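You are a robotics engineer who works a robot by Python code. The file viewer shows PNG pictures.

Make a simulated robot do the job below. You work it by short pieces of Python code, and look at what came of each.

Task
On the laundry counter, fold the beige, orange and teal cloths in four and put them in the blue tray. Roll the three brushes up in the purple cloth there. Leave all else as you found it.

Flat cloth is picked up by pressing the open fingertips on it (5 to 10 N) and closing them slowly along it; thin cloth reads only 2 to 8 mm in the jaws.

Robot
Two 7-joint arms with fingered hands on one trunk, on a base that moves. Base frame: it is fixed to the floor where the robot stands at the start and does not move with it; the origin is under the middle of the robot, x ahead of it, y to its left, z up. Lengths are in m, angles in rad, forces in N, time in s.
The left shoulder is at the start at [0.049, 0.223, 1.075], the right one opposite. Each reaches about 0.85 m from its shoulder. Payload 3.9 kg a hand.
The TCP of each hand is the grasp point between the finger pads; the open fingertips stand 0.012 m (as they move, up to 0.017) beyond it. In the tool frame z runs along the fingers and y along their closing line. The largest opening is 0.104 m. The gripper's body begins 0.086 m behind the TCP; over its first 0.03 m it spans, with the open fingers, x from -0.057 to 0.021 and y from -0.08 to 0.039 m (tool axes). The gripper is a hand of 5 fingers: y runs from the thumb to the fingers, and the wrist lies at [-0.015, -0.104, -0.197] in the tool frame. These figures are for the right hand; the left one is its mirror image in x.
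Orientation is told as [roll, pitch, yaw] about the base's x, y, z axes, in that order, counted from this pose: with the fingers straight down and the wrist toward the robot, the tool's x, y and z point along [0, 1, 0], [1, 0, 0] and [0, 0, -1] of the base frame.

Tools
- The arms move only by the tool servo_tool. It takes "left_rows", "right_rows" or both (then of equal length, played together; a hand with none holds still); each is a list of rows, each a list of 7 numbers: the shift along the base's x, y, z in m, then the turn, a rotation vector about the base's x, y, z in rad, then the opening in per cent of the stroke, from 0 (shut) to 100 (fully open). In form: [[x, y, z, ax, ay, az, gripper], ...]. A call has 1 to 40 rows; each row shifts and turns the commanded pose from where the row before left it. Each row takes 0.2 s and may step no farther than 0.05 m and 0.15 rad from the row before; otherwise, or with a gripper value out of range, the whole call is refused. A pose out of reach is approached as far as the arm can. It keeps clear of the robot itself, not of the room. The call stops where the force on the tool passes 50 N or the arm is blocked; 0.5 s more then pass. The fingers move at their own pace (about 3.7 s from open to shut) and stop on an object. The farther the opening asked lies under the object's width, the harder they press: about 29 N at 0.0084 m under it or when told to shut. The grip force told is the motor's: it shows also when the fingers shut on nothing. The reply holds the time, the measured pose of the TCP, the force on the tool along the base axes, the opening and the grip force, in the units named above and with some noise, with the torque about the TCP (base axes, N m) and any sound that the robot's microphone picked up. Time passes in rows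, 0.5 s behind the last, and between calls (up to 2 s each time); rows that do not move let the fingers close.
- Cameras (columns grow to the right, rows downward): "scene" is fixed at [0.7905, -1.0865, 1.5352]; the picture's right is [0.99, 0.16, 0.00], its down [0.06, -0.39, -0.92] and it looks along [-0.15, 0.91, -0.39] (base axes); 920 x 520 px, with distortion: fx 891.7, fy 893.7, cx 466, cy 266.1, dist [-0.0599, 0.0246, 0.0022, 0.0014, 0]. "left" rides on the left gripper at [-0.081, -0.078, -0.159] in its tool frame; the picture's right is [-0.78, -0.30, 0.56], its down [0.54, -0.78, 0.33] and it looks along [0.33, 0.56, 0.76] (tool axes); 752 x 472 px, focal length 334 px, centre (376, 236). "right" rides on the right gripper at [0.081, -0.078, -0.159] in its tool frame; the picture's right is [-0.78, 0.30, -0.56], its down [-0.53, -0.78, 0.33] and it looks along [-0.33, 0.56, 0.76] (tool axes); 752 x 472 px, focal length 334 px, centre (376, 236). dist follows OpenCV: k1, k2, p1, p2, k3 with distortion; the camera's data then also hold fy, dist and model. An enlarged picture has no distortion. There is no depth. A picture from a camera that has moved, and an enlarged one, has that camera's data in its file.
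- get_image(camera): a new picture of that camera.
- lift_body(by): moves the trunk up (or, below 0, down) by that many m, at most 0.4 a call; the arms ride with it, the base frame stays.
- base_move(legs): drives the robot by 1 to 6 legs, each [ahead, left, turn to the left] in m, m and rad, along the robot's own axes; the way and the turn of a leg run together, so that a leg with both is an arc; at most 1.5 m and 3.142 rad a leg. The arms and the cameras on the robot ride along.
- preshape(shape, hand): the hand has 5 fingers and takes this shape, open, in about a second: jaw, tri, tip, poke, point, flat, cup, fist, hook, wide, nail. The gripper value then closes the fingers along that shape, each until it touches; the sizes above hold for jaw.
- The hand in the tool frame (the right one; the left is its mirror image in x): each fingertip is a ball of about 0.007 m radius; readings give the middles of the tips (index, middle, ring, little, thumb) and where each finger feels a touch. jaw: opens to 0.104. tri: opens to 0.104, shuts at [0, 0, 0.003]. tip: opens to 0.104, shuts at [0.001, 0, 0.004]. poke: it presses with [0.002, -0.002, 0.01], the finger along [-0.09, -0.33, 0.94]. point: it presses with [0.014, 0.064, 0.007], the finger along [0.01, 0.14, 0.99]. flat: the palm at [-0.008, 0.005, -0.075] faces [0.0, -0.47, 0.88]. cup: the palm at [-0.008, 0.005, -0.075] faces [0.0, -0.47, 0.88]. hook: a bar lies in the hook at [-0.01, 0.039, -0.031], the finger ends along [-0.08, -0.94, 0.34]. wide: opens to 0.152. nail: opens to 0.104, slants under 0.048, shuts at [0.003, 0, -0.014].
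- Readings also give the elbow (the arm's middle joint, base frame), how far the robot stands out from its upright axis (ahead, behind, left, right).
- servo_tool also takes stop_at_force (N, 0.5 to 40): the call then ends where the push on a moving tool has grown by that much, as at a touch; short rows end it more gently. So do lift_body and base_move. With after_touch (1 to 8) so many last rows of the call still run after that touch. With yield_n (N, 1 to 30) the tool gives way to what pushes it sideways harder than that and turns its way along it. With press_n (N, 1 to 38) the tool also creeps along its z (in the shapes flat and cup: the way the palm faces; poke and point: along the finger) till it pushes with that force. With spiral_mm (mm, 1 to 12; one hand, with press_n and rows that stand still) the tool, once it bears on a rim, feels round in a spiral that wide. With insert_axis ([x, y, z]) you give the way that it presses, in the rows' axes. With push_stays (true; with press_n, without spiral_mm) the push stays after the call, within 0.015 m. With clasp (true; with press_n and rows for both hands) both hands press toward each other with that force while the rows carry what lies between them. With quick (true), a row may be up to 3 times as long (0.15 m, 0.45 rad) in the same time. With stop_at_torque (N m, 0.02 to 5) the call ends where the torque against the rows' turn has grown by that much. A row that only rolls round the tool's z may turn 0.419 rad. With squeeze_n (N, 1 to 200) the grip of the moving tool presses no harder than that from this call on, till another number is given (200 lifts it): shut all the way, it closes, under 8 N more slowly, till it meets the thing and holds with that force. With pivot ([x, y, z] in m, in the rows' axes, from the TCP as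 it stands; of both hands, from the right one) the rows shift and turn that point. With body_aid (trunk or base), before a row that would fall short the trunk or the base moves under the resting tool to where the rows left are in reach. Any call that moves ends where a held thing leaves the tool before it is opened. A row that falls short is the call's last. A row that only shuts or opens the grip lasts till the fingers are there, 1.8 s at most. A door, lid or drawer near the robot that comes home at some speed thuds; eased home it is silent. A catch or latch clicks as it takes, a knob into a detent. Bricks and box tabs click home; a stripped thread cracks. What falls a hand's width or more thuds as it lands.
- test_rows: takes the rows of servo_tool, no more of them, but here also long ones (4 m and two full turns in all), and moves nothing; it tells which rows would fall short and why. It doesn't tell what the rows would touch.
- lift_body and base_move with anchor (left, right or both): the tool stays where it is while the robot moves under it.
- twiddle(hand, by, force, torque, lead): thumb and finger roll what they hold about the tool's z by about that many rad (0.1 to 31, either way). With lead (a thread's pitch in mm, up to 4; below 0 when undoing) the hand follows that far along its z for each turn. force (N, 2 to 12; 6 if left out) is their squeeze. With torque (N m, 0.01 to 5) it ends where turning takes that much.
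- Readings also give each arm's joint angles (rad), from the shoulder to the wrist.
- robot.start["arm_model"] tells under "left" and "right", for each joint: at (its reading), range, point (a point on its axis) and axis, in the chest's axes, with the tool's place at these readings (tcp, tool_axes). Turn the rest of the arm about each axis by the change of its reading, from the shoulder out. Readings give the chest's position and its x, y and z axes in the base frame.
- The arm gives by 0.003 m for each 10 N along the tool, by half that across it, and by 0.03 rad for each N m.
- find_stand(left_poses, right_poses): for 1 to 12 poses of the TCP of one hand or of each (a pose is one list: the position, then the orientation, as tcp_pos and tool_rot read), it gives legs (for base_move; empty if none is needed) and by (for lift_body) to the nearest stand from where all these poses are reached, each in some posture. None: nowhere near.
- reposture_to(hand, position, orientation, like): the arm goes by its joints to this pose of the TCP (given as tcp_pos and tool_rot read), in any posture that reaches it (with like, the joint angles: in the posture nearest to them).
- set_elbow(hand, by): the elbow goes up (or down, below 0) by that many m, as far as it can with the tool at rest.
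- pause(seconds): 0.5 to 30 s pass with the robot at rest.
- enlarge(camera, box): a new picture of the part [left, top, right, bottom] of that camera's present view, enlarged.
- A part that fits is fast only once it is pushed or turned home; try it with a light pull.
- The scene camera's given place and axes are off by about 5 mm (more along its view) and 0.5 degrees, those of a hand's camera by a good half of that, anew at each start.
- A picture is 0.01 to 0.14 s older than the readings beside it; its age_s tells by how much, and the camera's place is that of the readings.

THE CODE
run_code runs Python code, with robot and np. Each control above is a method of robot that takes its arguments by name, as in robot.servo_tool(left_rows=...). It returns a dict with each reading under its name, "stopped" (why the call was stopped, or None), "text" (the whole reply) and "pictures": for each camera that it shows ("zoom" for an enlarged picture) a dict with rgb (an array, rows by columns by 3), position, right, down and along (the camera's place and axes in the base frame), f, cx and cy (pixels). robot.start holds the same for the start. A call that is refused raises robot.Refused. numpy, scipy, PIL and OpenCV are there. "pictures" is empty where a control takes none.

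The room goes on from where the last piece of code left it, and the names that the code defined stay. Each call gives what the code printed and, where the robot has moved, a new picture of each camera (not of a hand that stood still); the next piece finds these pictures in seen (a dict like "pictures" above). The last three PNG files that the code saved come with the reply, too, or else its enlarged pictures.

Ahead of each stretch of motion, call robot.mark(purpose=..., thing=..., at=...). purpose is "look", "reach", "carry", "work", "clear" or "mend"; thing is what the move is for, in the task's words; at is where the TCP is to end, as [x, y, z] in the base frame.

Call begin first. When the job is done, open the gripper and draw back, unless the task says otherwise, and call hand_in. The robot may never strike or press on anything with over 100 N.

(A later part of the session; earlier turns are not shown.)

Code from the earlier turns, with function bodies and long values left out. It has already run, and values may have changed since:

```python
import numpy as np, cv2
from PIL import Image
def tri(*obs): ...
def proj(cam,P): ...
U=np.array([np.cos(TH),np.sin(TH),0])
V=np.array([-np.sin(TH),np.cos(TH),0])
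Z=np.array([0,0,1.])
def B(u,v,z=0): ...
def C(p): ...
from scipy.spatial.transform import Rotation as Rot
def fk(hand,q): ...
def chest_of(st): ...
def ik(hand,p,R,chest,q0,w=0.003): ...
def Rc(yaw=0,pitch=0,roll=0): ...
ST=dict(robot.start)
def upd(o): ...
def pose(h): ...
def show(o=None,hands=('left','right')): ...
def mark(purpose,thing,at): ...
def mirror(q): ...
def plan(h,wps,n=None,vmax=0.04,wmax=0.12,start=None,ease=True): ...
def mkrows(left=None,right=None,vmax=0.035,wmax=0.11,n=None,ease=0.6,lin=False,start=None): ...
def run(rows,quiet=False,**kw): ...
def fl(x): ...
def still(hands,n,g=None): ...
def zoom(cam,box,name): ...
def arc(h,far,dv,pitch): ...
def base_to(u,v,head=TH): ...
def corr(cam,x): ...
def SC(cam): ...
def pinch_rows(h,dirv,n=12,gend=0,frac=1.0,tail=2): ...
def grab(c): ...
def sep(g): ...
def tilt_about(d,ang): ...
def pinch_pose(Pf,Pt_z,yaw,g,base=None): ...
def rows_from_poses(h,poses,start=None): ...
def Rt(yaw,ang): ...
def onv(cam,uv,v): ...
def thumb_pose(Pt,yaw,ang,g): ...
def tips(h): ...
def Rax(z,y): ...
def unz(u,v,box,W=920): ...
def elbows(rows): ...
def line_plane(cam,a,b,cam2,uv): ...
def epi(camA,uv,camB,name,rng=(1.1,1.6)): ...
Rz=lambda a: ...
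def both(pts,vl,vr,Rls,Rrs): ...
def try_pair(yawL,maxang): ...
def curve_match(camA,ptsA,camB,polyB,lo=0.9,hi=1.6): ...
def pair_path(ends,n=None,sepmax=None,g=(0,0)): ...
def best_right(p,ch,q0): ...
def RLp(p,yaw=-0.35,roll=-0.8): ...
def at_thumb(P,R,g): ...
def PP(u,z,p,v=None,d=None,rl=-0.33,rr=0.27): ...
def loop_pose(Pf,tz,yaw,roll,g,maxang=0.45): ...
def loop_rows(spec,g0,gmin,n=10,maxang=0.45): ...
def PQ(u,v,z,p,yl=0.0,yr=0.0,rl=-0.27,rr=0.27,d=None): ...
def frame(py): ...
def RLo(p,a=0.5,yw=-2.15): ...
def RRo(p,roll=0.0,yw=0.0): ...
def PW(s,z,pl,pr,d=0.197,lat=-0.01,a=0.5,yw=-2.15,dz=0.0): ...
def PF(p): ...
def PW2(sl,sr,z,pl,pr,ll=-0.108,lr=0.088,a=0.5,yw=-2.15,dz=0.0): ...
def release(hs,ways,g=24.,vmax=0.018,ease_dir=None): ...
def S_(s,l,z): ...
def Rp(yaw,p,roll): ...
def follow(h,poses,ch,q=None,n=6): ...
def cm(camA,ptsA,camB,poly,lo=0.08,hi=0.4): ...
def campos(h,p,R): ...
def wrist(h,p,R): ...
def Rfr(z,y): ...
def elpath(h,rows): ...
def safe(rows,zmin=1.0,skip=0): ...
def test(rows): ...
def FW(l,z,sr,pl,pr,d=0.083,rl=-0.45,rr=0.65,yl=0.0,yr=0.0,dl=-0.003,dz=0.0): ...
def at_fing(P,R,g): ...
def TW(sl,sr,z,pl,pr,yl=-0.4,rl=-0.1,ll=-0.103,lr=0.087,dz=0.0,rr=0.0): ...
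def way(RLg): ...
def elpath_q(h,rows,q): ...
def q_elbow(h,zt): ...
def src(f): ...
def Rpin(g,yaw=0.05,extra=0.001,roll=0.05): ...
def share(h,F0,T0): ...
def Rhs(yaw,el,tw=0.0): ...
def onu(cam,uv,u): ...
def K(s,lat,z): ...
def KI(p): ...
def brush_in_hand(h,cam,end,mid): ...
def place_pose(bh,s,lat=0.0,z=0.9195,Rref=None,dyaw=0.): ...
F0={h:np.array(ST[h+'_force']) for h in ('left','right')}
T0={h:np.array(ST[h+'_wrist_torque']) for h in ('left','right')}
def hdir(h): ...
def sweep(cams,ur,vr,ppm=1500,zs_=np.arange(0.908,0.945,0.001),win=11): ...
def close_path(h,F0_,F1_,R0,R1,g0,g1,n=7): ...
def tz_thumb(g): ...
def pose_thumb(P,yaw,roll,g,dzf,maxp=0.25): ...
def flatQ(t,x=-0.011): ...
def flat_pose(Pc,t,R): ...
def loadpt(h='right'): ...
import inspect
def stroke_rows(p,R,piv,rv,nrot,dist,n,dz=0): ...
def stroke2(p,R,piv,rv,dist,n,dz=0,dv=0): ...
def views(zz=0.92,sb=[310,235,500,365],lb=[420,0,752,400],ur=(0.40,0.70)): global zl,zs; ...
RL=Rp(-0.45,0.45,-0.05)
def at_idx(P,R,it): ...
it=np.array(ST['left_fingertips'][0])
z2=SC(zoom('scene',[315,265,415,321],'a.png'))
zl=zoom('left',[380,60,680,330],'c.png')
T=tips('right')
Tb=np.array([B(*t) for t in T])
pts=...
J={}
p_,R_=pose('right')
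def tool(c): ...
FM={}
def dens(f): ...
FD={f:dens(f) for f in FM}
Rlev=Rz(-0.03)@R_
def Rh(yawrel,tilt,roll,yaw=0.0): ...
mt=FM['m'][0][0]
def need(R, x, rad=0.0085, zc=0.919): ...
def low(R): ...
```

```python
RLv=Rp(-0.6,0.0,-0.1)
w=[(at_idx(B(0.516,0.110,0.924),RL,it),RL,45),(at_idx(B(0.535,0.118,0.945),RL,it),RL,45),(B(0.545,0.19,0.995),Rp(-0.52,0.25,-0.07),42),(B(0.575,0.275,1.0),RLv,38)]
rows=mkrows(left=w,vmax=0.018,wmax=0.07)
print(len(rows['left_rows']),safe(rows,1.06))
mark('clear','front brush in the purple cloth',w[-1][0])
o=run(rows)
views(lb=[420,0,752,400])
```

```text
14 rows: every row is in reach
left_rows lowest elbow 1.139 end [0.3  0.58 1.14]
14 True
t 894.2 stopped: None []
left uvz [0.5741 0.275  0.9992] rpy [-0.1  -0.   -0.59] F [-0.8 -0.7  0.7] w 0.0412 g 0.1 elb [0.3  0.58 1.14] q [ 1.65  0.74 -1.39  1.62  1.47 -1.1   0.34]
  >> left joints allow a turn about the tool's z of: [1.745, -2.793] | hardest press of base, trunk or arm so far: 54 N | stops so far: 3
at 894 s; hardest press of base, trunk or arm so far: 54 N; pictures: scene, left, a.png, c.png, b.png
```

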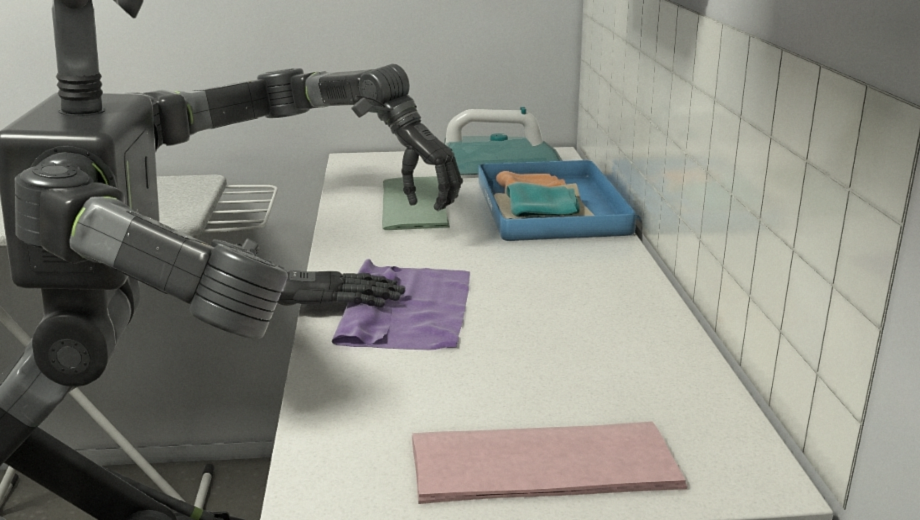

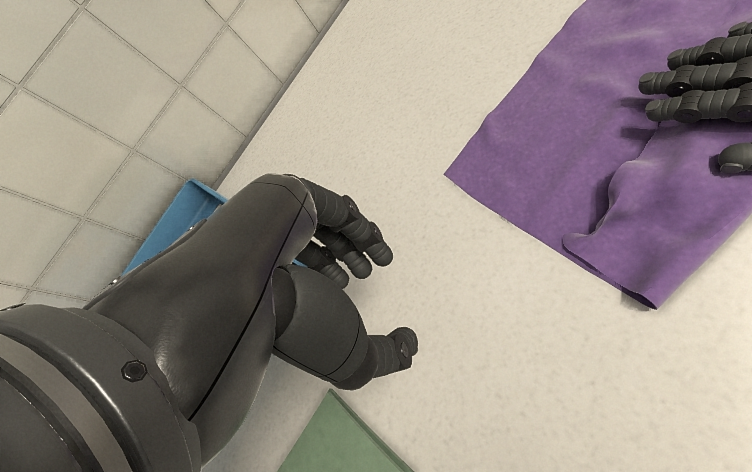

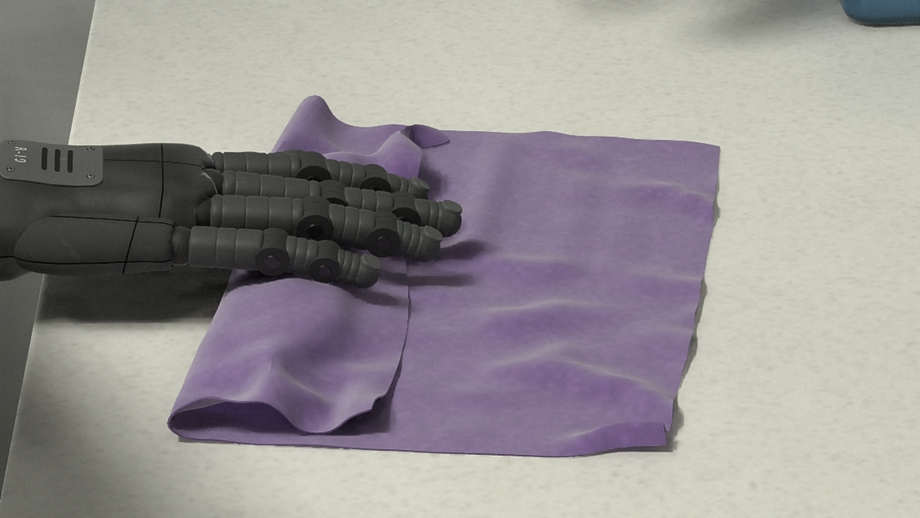

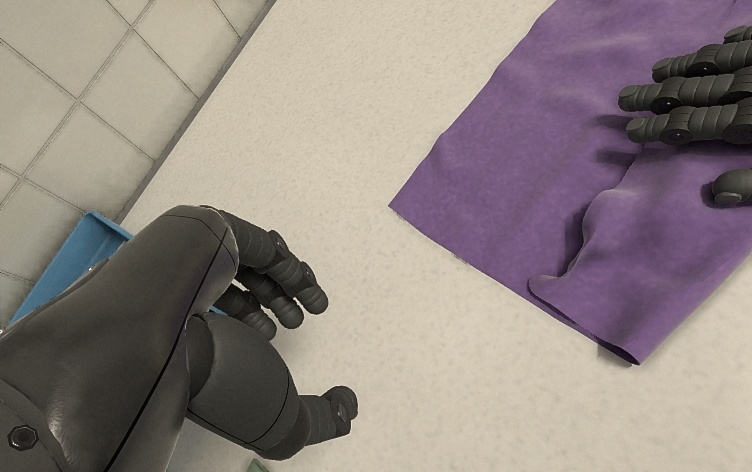

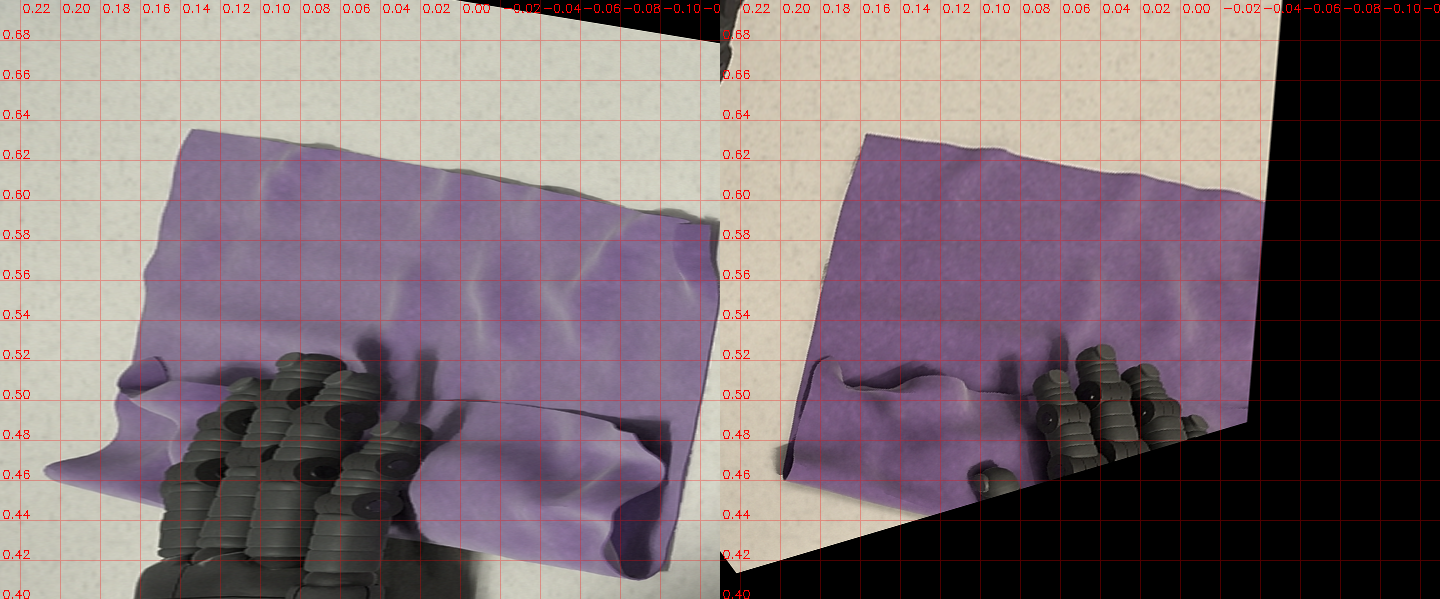

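```python
yaw=-0.15;d=np.cos(yaw)*U+np.sin(yaw)*V;ax=np.cross(Z,d)
lt=FM['l'][0][0]
def lpose(P,R): return P-R@lt
R1=Rh(0,0,-0.04,yaw)
p,R=pose('right')
w=[(p+0.013*Z,R,100),(lpose(B(0.478,0.030,0.950),Rh(0,0,-0.03,-0.09)),Rh(0,0,-0.03,-0.09),100),(lpose(B(0.475,0.043,0.943),R1),R1,100)]
rows=mkrows(right=w,vmax=0.014,wmax=0.05)
full=mkrows(right=w+[(lpose(B(0.475,0.043,0.933),R1),R1,100),(lpose(B(0.475,0.043,0.925)+0.1*d,R1),R1,100)],vmax=0.02)
print(len(rows['right_rows']),safe(rows,1.06),safe(full,1.06))
for k,t in enumerate(ST['right_fingertips']): print(np.round(C(w[-1][0]+R1@np.array(t)),3))
```

```text
6 rows: every row is in reach
right_rows lowest elbow 1.057 end [ 0.35 -0.17  1.06]
10 rows: every row is in reach
right_rows lowest elbow 1.052 end [ 0.35 -0.19  1.07]
6 False False
[0.507 0.106 0.942]
[0.516 0.082 0.941]
[0.503 0.061 0.943]
[0.476 0.043 0.944]
[0.467 0.142 0.943]
at 894 s; hardest press of base, trunk or arm so far: 54 N; pictures: scene
```

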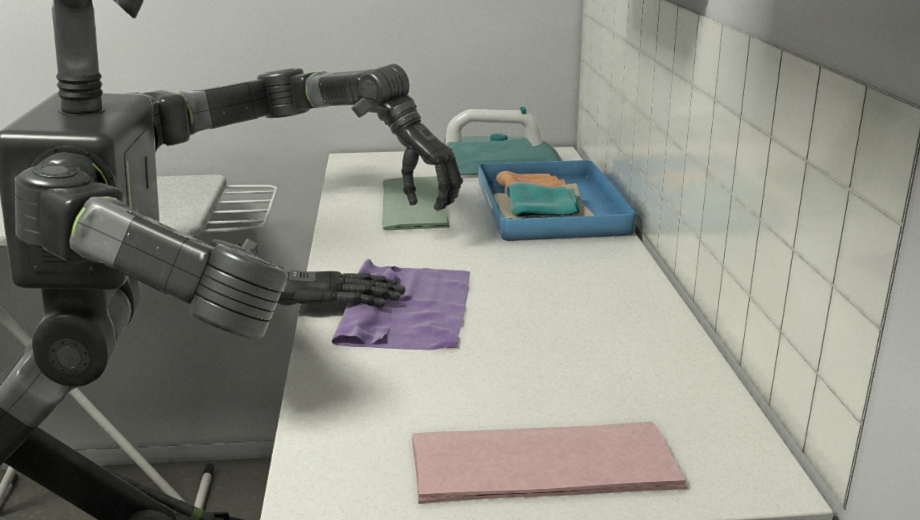

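```python
zf=SC(zoom('scene',[60,180,340,360],'a.png'))
p,R=pose('right');Wr=p+R@np.array([-0.015,-0.104,-0.197]);El=np.array(ST['right_elbow'])
print(C(Wr),C(El),np.linalg.norm(Wr-El))
im=zf['rgb'].copy();e=(El-Wr)/np.linalg.norm(El-Wr);a1=np.cross(e,Z);a1/=np.linalg.norm(a1);a2=np.cross(e,a1)
for s in (0,0.05,0.10,0.15):
    for rr,col in ((0.05,(255,0,0)),(0.06,(0,255,0))):
        th=np.linspace(0,6.3,60);P=Wr+s*e+rr*(np.cos(th)[:,None]*a1+np.sin(th)[:,None]*a2)
        cv2.polylines(im,[proj(zf,P).astype(np.int32)],False,col,1)
cv2.polylines(im,[proj(zf,np.array([Wr,El])).astype(np.int32)],False,(0,0,255),1)
Image.fromarray(im).save('a.png')
```

```text
[0.24911121 0.0299485  0.99121288] [ 0.31203978 -0.25392159  1.079     ] 0.30372489744998593
at 894 s; hardest press of base, trunk or arm so far: 54 N; pictures: a.png
```

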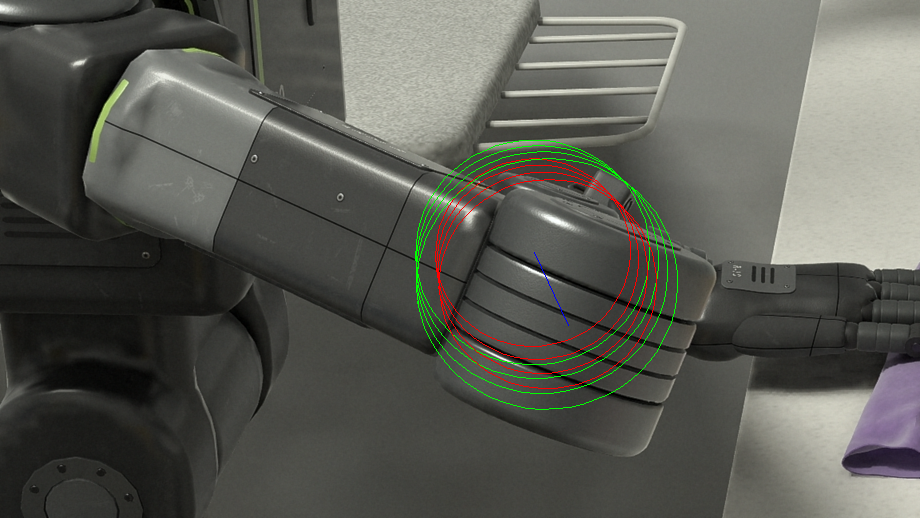

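```python
mark('reach','purple cloth with the three brushes',lpose(B(0.475,0.043,0.935),R1))
o=run(rows)
F0['right']=np.array(ST['right_force']);T0['right']=np.array(ST['right_wrist_torque'])
o=run({'right_rows':[[0,0,-0.002,0,0,0,100]]*7},stop_at_force=1.5)
loadpt();print(tips('right'))
p,R=pose('right');print('wrist',C(p+R@np.array([-0.015,-0.104,-0.197])))
views()
```

```text
t 896.0 stopped: None []
right uvz [0.4323 0.1044 0.8753] rpy [-0.   -0.48 -0.13] F [-0.4  1.2  0.1] w 0.096 g 0.1 elb [ 0.35 -0.17  1.06] q [ 1.41  0.35 -1.89  2.26  0.14 -1.98  1.97]
  >> right joints allow a turn about the tool's z of: [0.0, -1.92] | hardest press of base, trunk or arm so far: 54 N | stops so far: 3
t 898.2 stopped: stopped in row 7 (right hand): the force on the tool changed by as much as was asked; the commanded pose now lies on the row's line, as far along as the tool got []
right uvz [0.4324 0.1037 0.863 ] rpy [-0.01 -0.48 -0.13] F [-0.5  0.8  2.3] w 0.096 g 0.1 elb [ 0.35 -0.17  1.05] q [ 1.38  0.35 -1.91  2.25  0.11 -1.97  1.98]
  >> right joints allow a turn about the tool's z of: [0.0, -1.92] | hardest press of base, trunk or arm so far: 54 N | stops so far: 3 | stopped in row 7 (right hand): the force on the tool changed by as much as was asked; the commanded pose now lies on the row's line, as far along as the tool got
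dF [-0.1 -0.5  2.2] load at u,v 0.444 0.057
[[0.5068 0.1064 0.9295]
 [0.5152 0.0822 0.9289]
 [0.5022 0.0612 0.9303]
 [0.4753 0.0426 0.9317]
 [0.4661 0.1412 0.9312]]
wrist [0.24855436 0.11360588 0.98925146]
at 898 s; hardest press of base, trunk or arm so far: 54 N; pictures: scene, right, a.png, c.png, b.png
```

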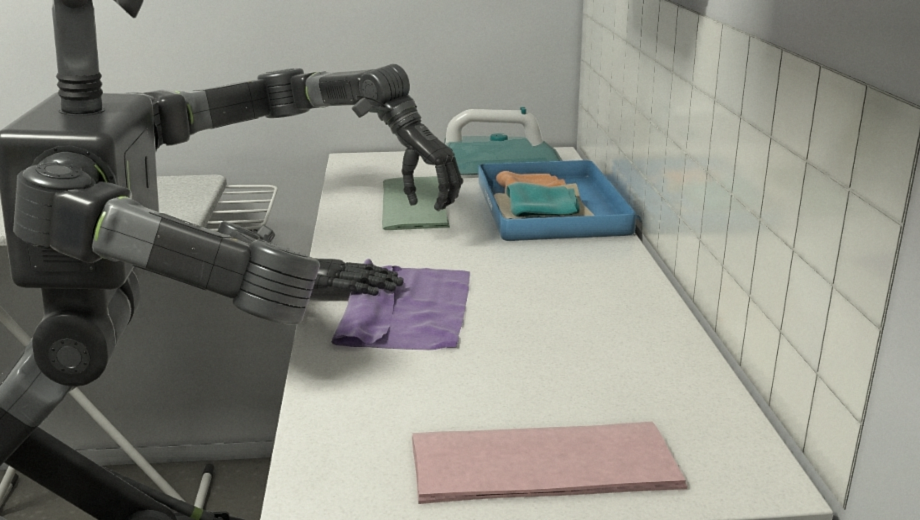

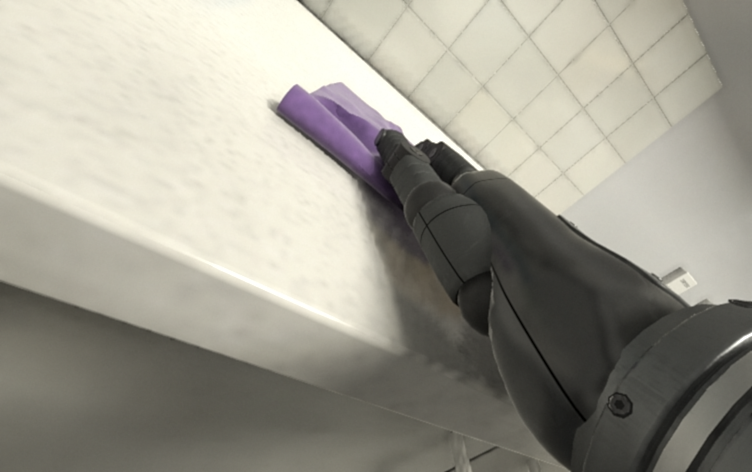

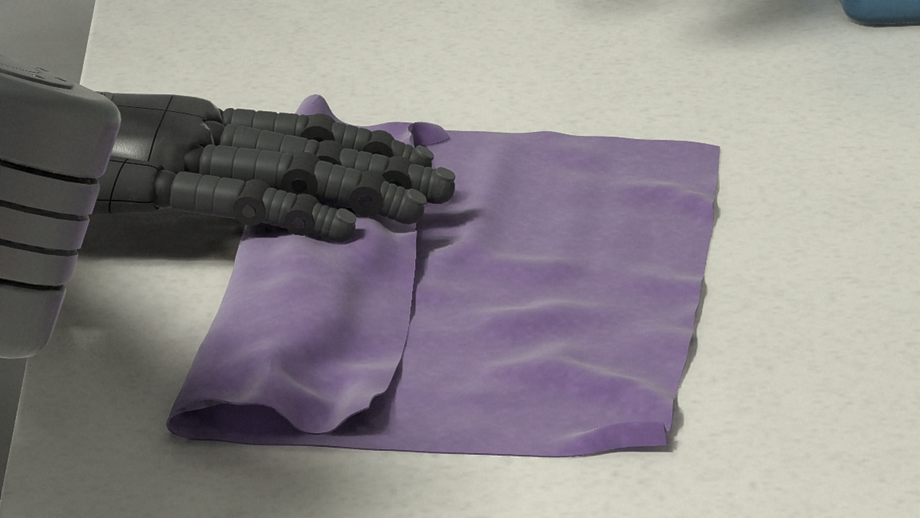

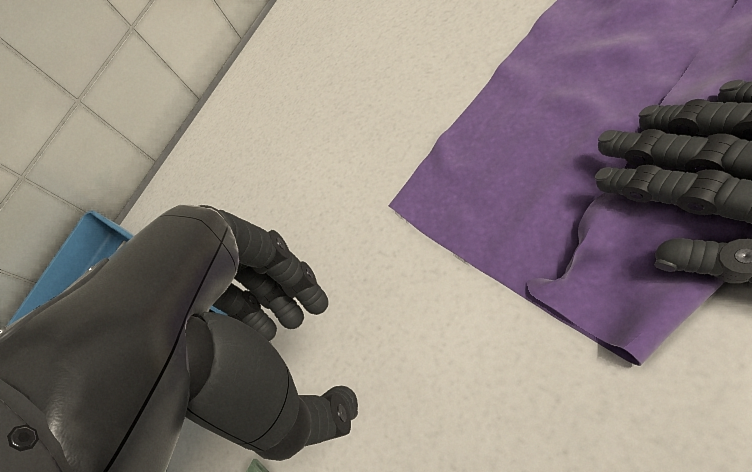

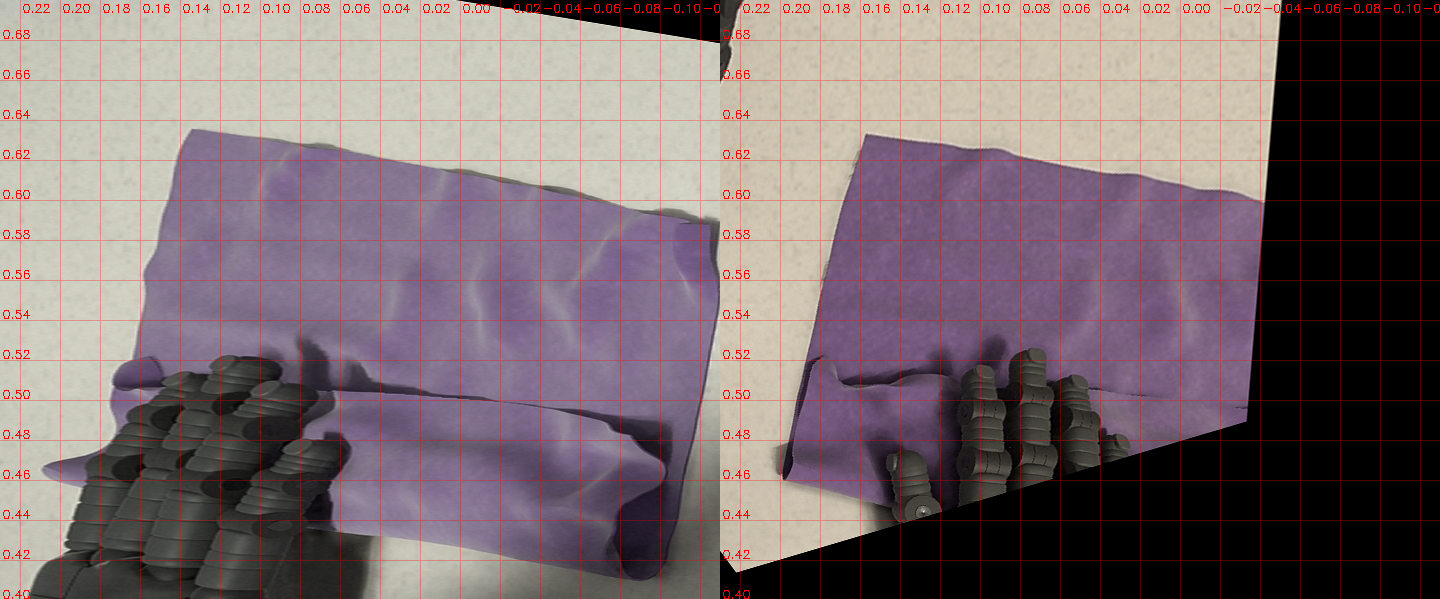

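```python
p,R=pose('right')
rows=stroke2(p,R,B(0.47,0.045,0.927),-0.03*ax,0.05,10,-0.005)
print(safe(rows,1.04))
mark('work','purple cloth with the three brushes',p+np.sum(np.array(rows['right_rows'])[:,:3],0))
o=run(rows,press_n=4)
loadpt();print(tips('right'))
views()
```

```text
10 rows: every row is in reach
right_rows lowest elbow 1.05 end [ 0.35 -0.18  1.06]
True
t 900.8 stopped: None []
right uvz [0.4839 0.0959 0.8577] rpy [-0.01 -0.51 -0.13] F [-1.1  1.3  3.1] w 0.096 g 0.0 elb [ 0.34 -0.18  1.06] q [ 1.4   0.41 -1.9   2.12  0.08 -1.8   1.93]
  >> right joints allow a turn about the tool's z of: [0.349, -1.745] | hardest press of base, trunk or arm so far: 54 N | stops so far: 3
dF [-0.7  0.1  3. ] load at u,v 0.493 0.067
[[0.5566 0.099  0.926 ]
 [0.5651 0.0748 0.9258]
 [0.5521 0.0539 0.9269]
 [0.5249 0.0359 0.9259]
 [0.5159 0.1338 0.9265]]
at 901 s; hardest press of base, trunk or arm so far: 54 N; pictures: scene, right, a.png, c.png, b.png
```

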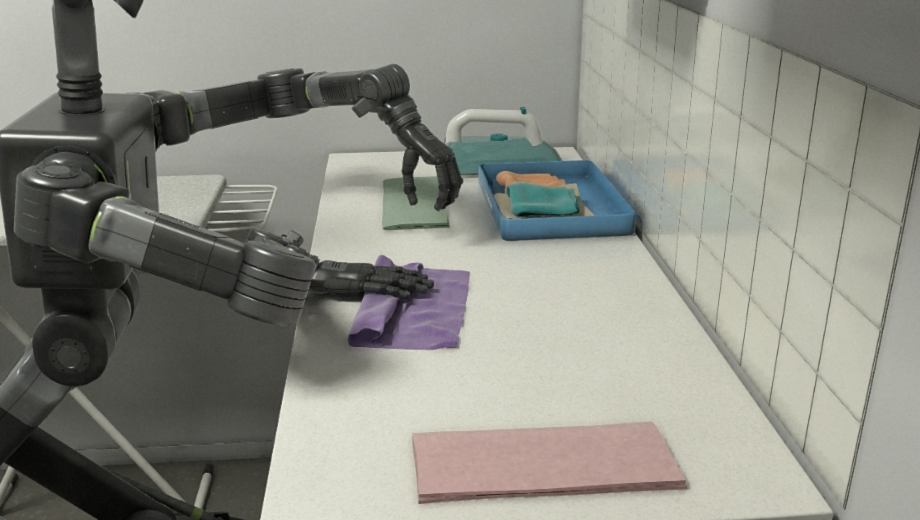

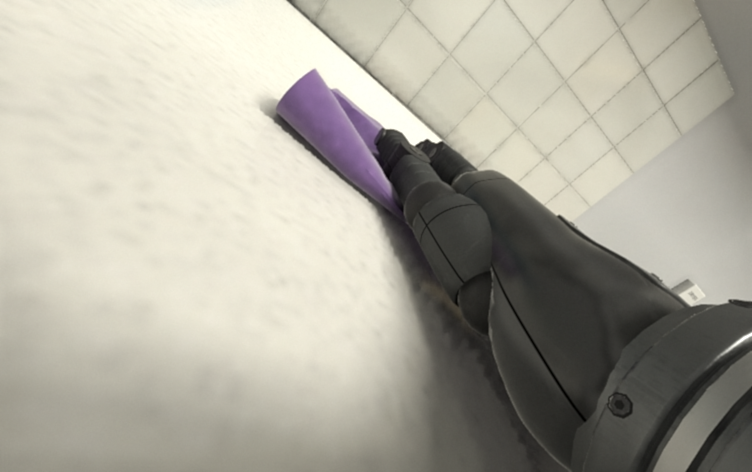

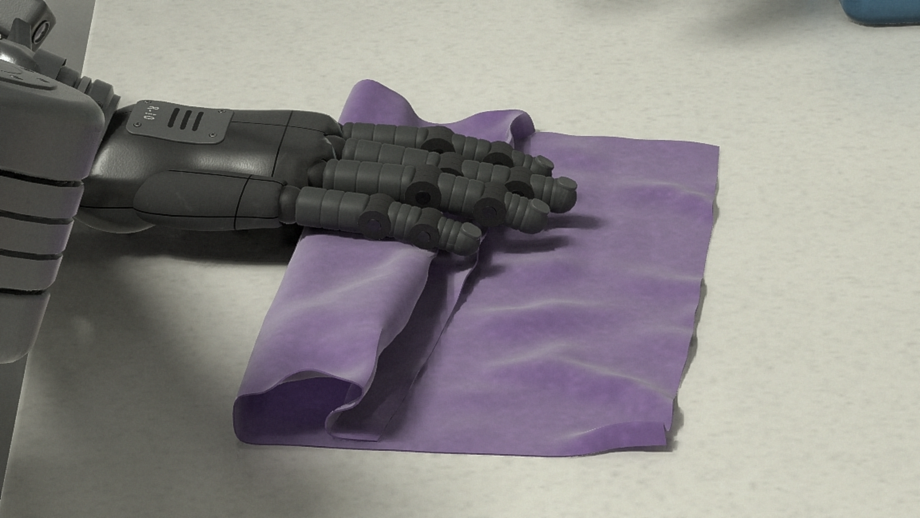

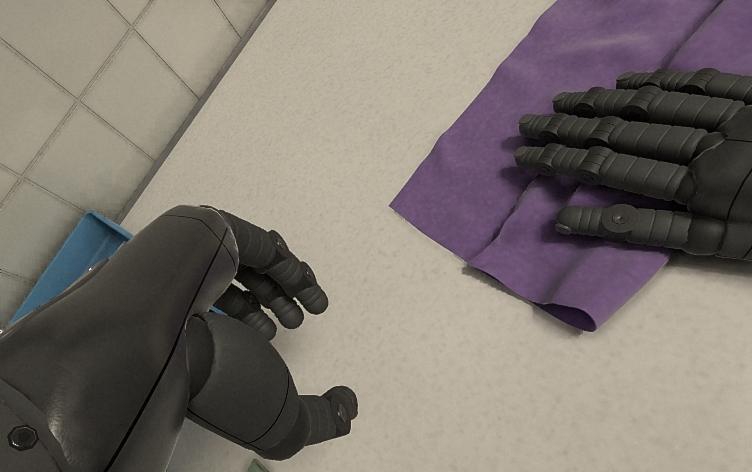

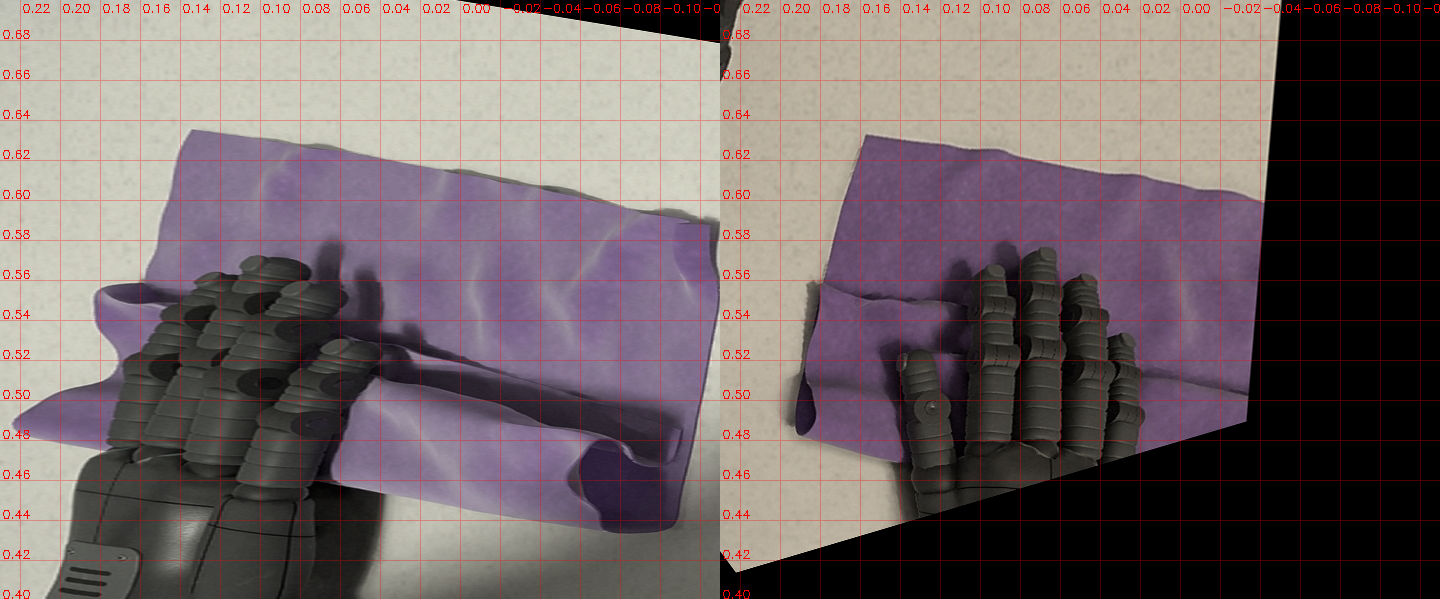

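```python
z2=SC(zoom('scene',[335,270,455,355],'a.png'))
z3=SC(zoom('scene',[365,245,455,300],'b.png'))
zl=zoom('left',[500,100,700,300],'c.png')
for n,z_ in (('a.png',z2),('b.png',z3),('c.png',zl)):
    Image.fromarray(np.clip(255*(z_['rgb']/255.)**0.65,0,255).astype(np.uint8)).save(n)
```

```text
at 901 s; hardest press of base, trunk or arm so far: 54 N; pictures: a.png, b.png, c.png
```

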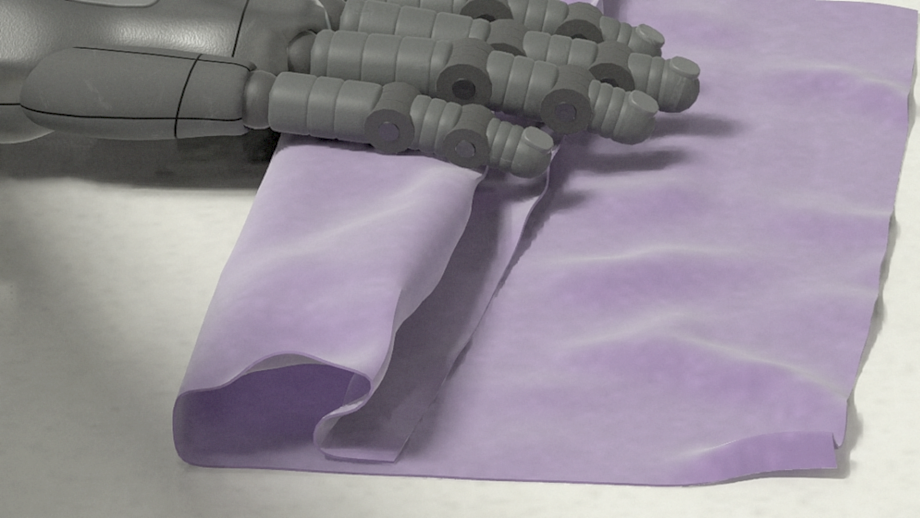

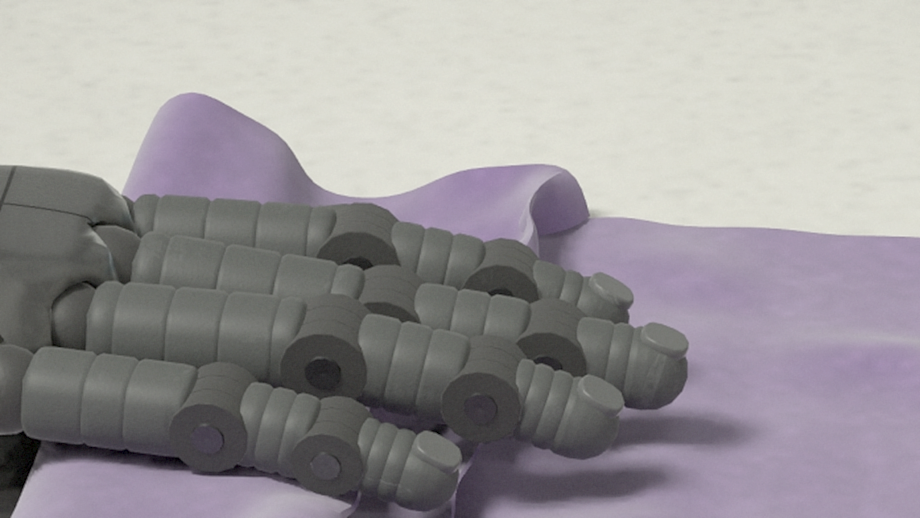

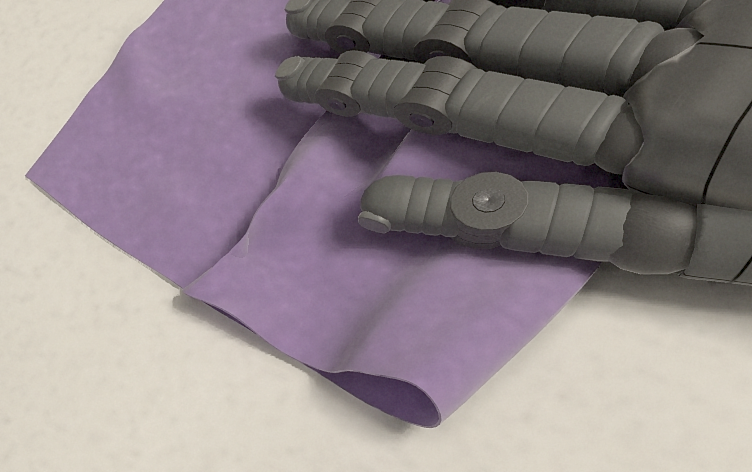

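```python
p,R=pose('right')
piv=B(0.497,0.038,0.935)
rows=stroke_rows(p,R,piv,0.27*d,4,0.04,8,-0.001)
print(safe(rows,1.04))
A=np.array(rows['right_rows']);pe=p+A[:,:3].sum(0);Re=Rot.from_rotvec(0.27*d).as_matrix()@R
print('wrist',C(pe+Re@np.array([-0.015,-0.104,-0.197])));print(np.round([C(pe+Re@np.array(t)) for t in ST['right_fingertips']],3))
```

```text
12 rows: every row is in reach
right_rows lowest elbow 1.047 end [ 0.33 -0.21  1.06]
True
wrist [0.33458932 0.08725544 0.98677357]
[[0.596 0.093 0.944]
 [0.605 0.07  0.938]
 [0.592 0.049 0.933]
 [0.565 0.032 0.926]
 [0.555 0.127 0.952]]
at 901 s; hardest press of base, trunk or arm so far: 54 N; pictures: scene
```

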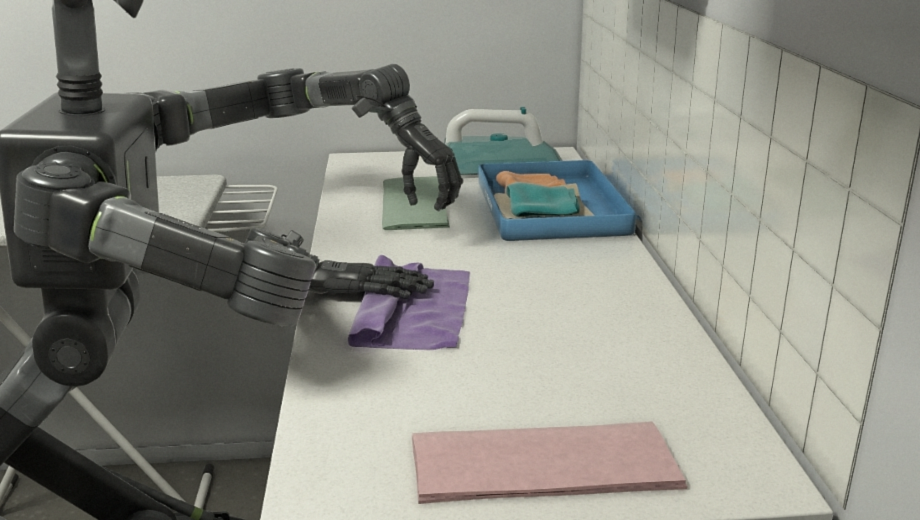

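```python
mark('work','purple cloth with the three brushes',pe)
o=run(rows,press_n=4)
loadpt();print(tips('right'))
views(sb=[325,235,515,365])
```

```text
t 903.8 stopped: None []
right uvz [0.5271 0.1079 0.8718] rpy [ 0.29 -0.5  -0.27] F [-0.5  1.4  5.7] w 0.096 g 0.0 elb [ 0.33 -0.21  1.05] q [ 1.36  0.5  -1.78  2.05  0.01 -1.56  2.05]
  >> right joints allow a turn about the tool's z of: [1.222, -6.283] | hardest press of base, trunk or arm so far: 54 N | stops so far: 3
dF [-0.1  0.1  5.6] load at u,v 0.514 0.042
[[0.597  0.093  0.9415]
 [0.6056 0.0696 0.9353]
 [0.5926 0.0492 0.9305]
 [0.5656 0.0322 0.9239]
 [0.5553 0.1259 0.9483]]
at 904 s; hardest press of base, trunk or arm so far: 54 N; pictures: scene, right, a.png, c.png, b.png
```

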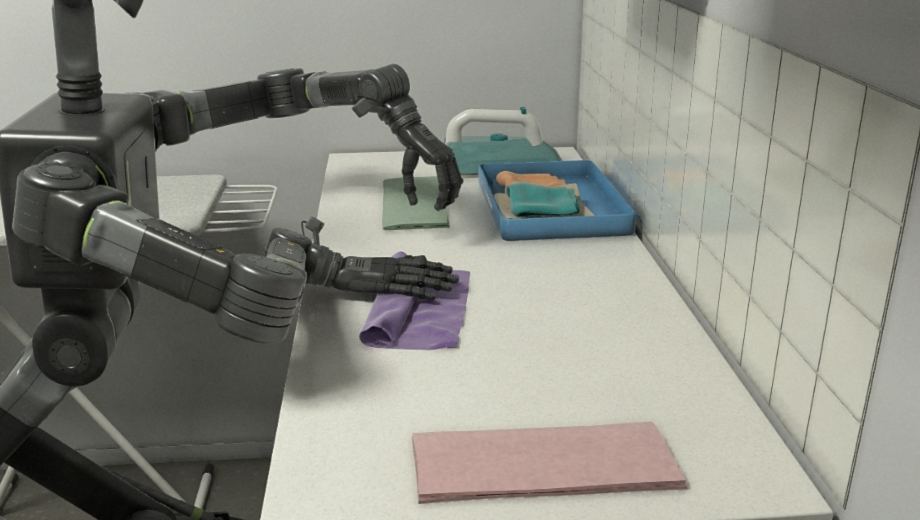

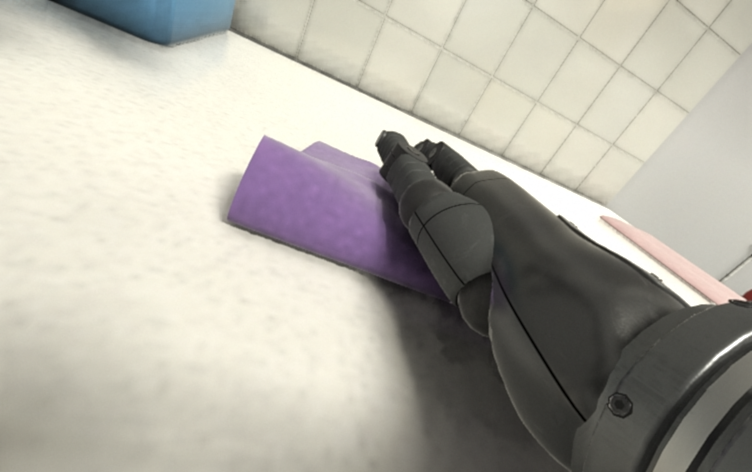

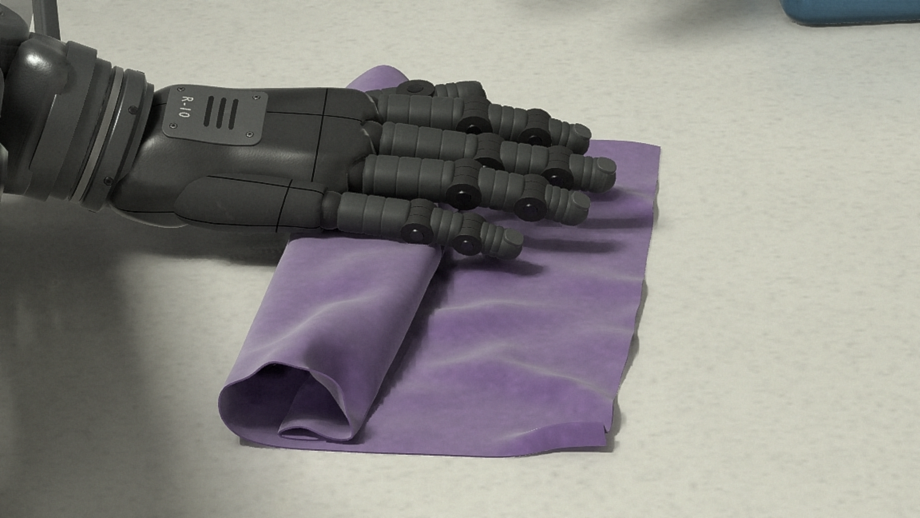

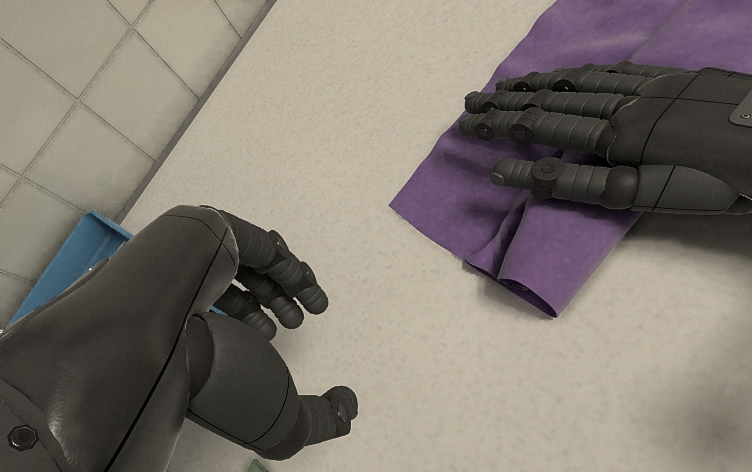

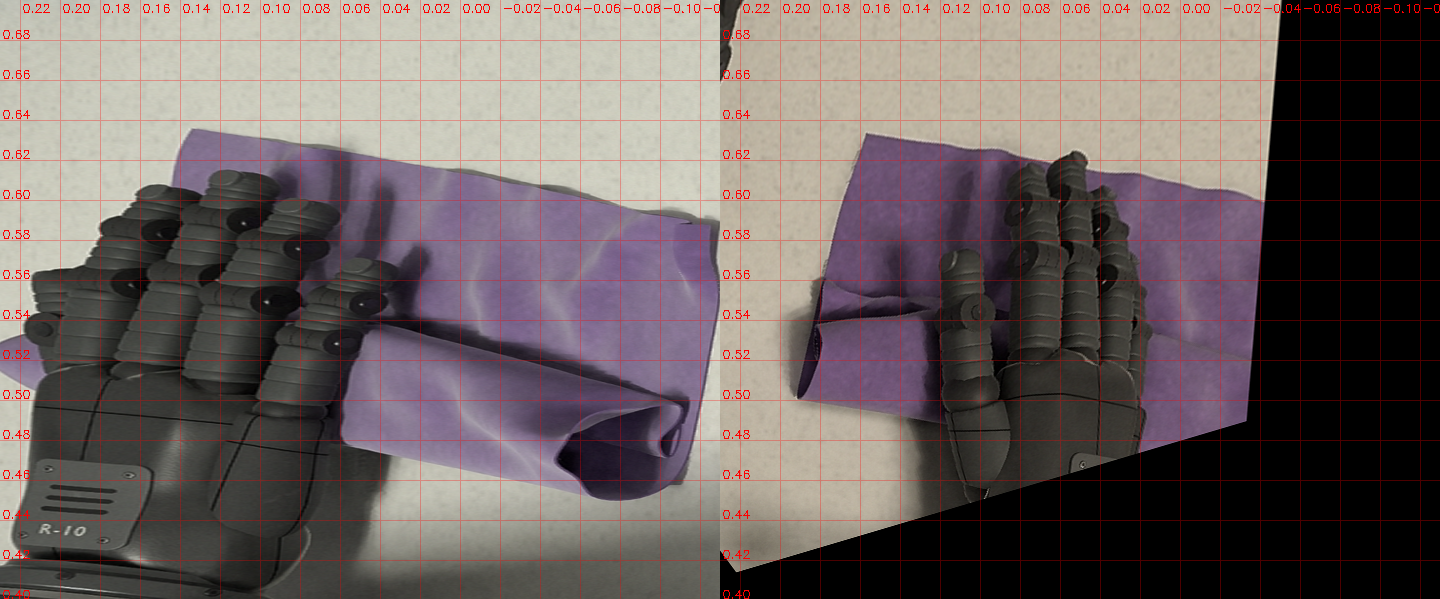

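```python
p,R=pose('right')
rows=stroke2(p,R,B(0.52,0.037,0.928),0.025*ax,0.06,10,0.001)
print(safe(rows,1.04))
mark('work','purple cloth with the three brushes',p+np.sum(np.array(rows['right_rows'])[:,:3],0))
o=run(rows,press_n=4)
loadpt();print(tips('right'))
views(sb=[325,235,515,365])
```

```text
10 rows: every row is in reach
right_rows lowest elbow 1.049 end [ 0.33 -0.21  1.06]
True
t 906.4 stopped: None []
right uvz [0.5844 0.0994 0.8708] rpy [ 0.29 -0.47 -0.27] F [-0.7  0.8  3.9] w 0.096 g 0.0 elb [ 0.33 -0.21  1.05] q [ 1.37  0.5  -1.72  1.87  0.09 -1.37  1.98]
  >> right joints allow a turn about the tool's z of: [1.571, -6.283] | hardest press of base, trunk or arm so far: 54 N | stops so far: 3
dF [-0.3 -0.4  3.8] load at u,v 0.52 0.051
[[0.6563 0.084  0.9383]
 [0.6647 0.0606 0.9318]
 [0.6515 0.0402 0.9272]
 [0.6237 0.0242 0.9219]
 [0.6149 0.1169 0.9465]]
at 906 s; hardest press of base, trunk or arm so far: 54 N; pictures: scene, right, a.png, c.png, b.png
```

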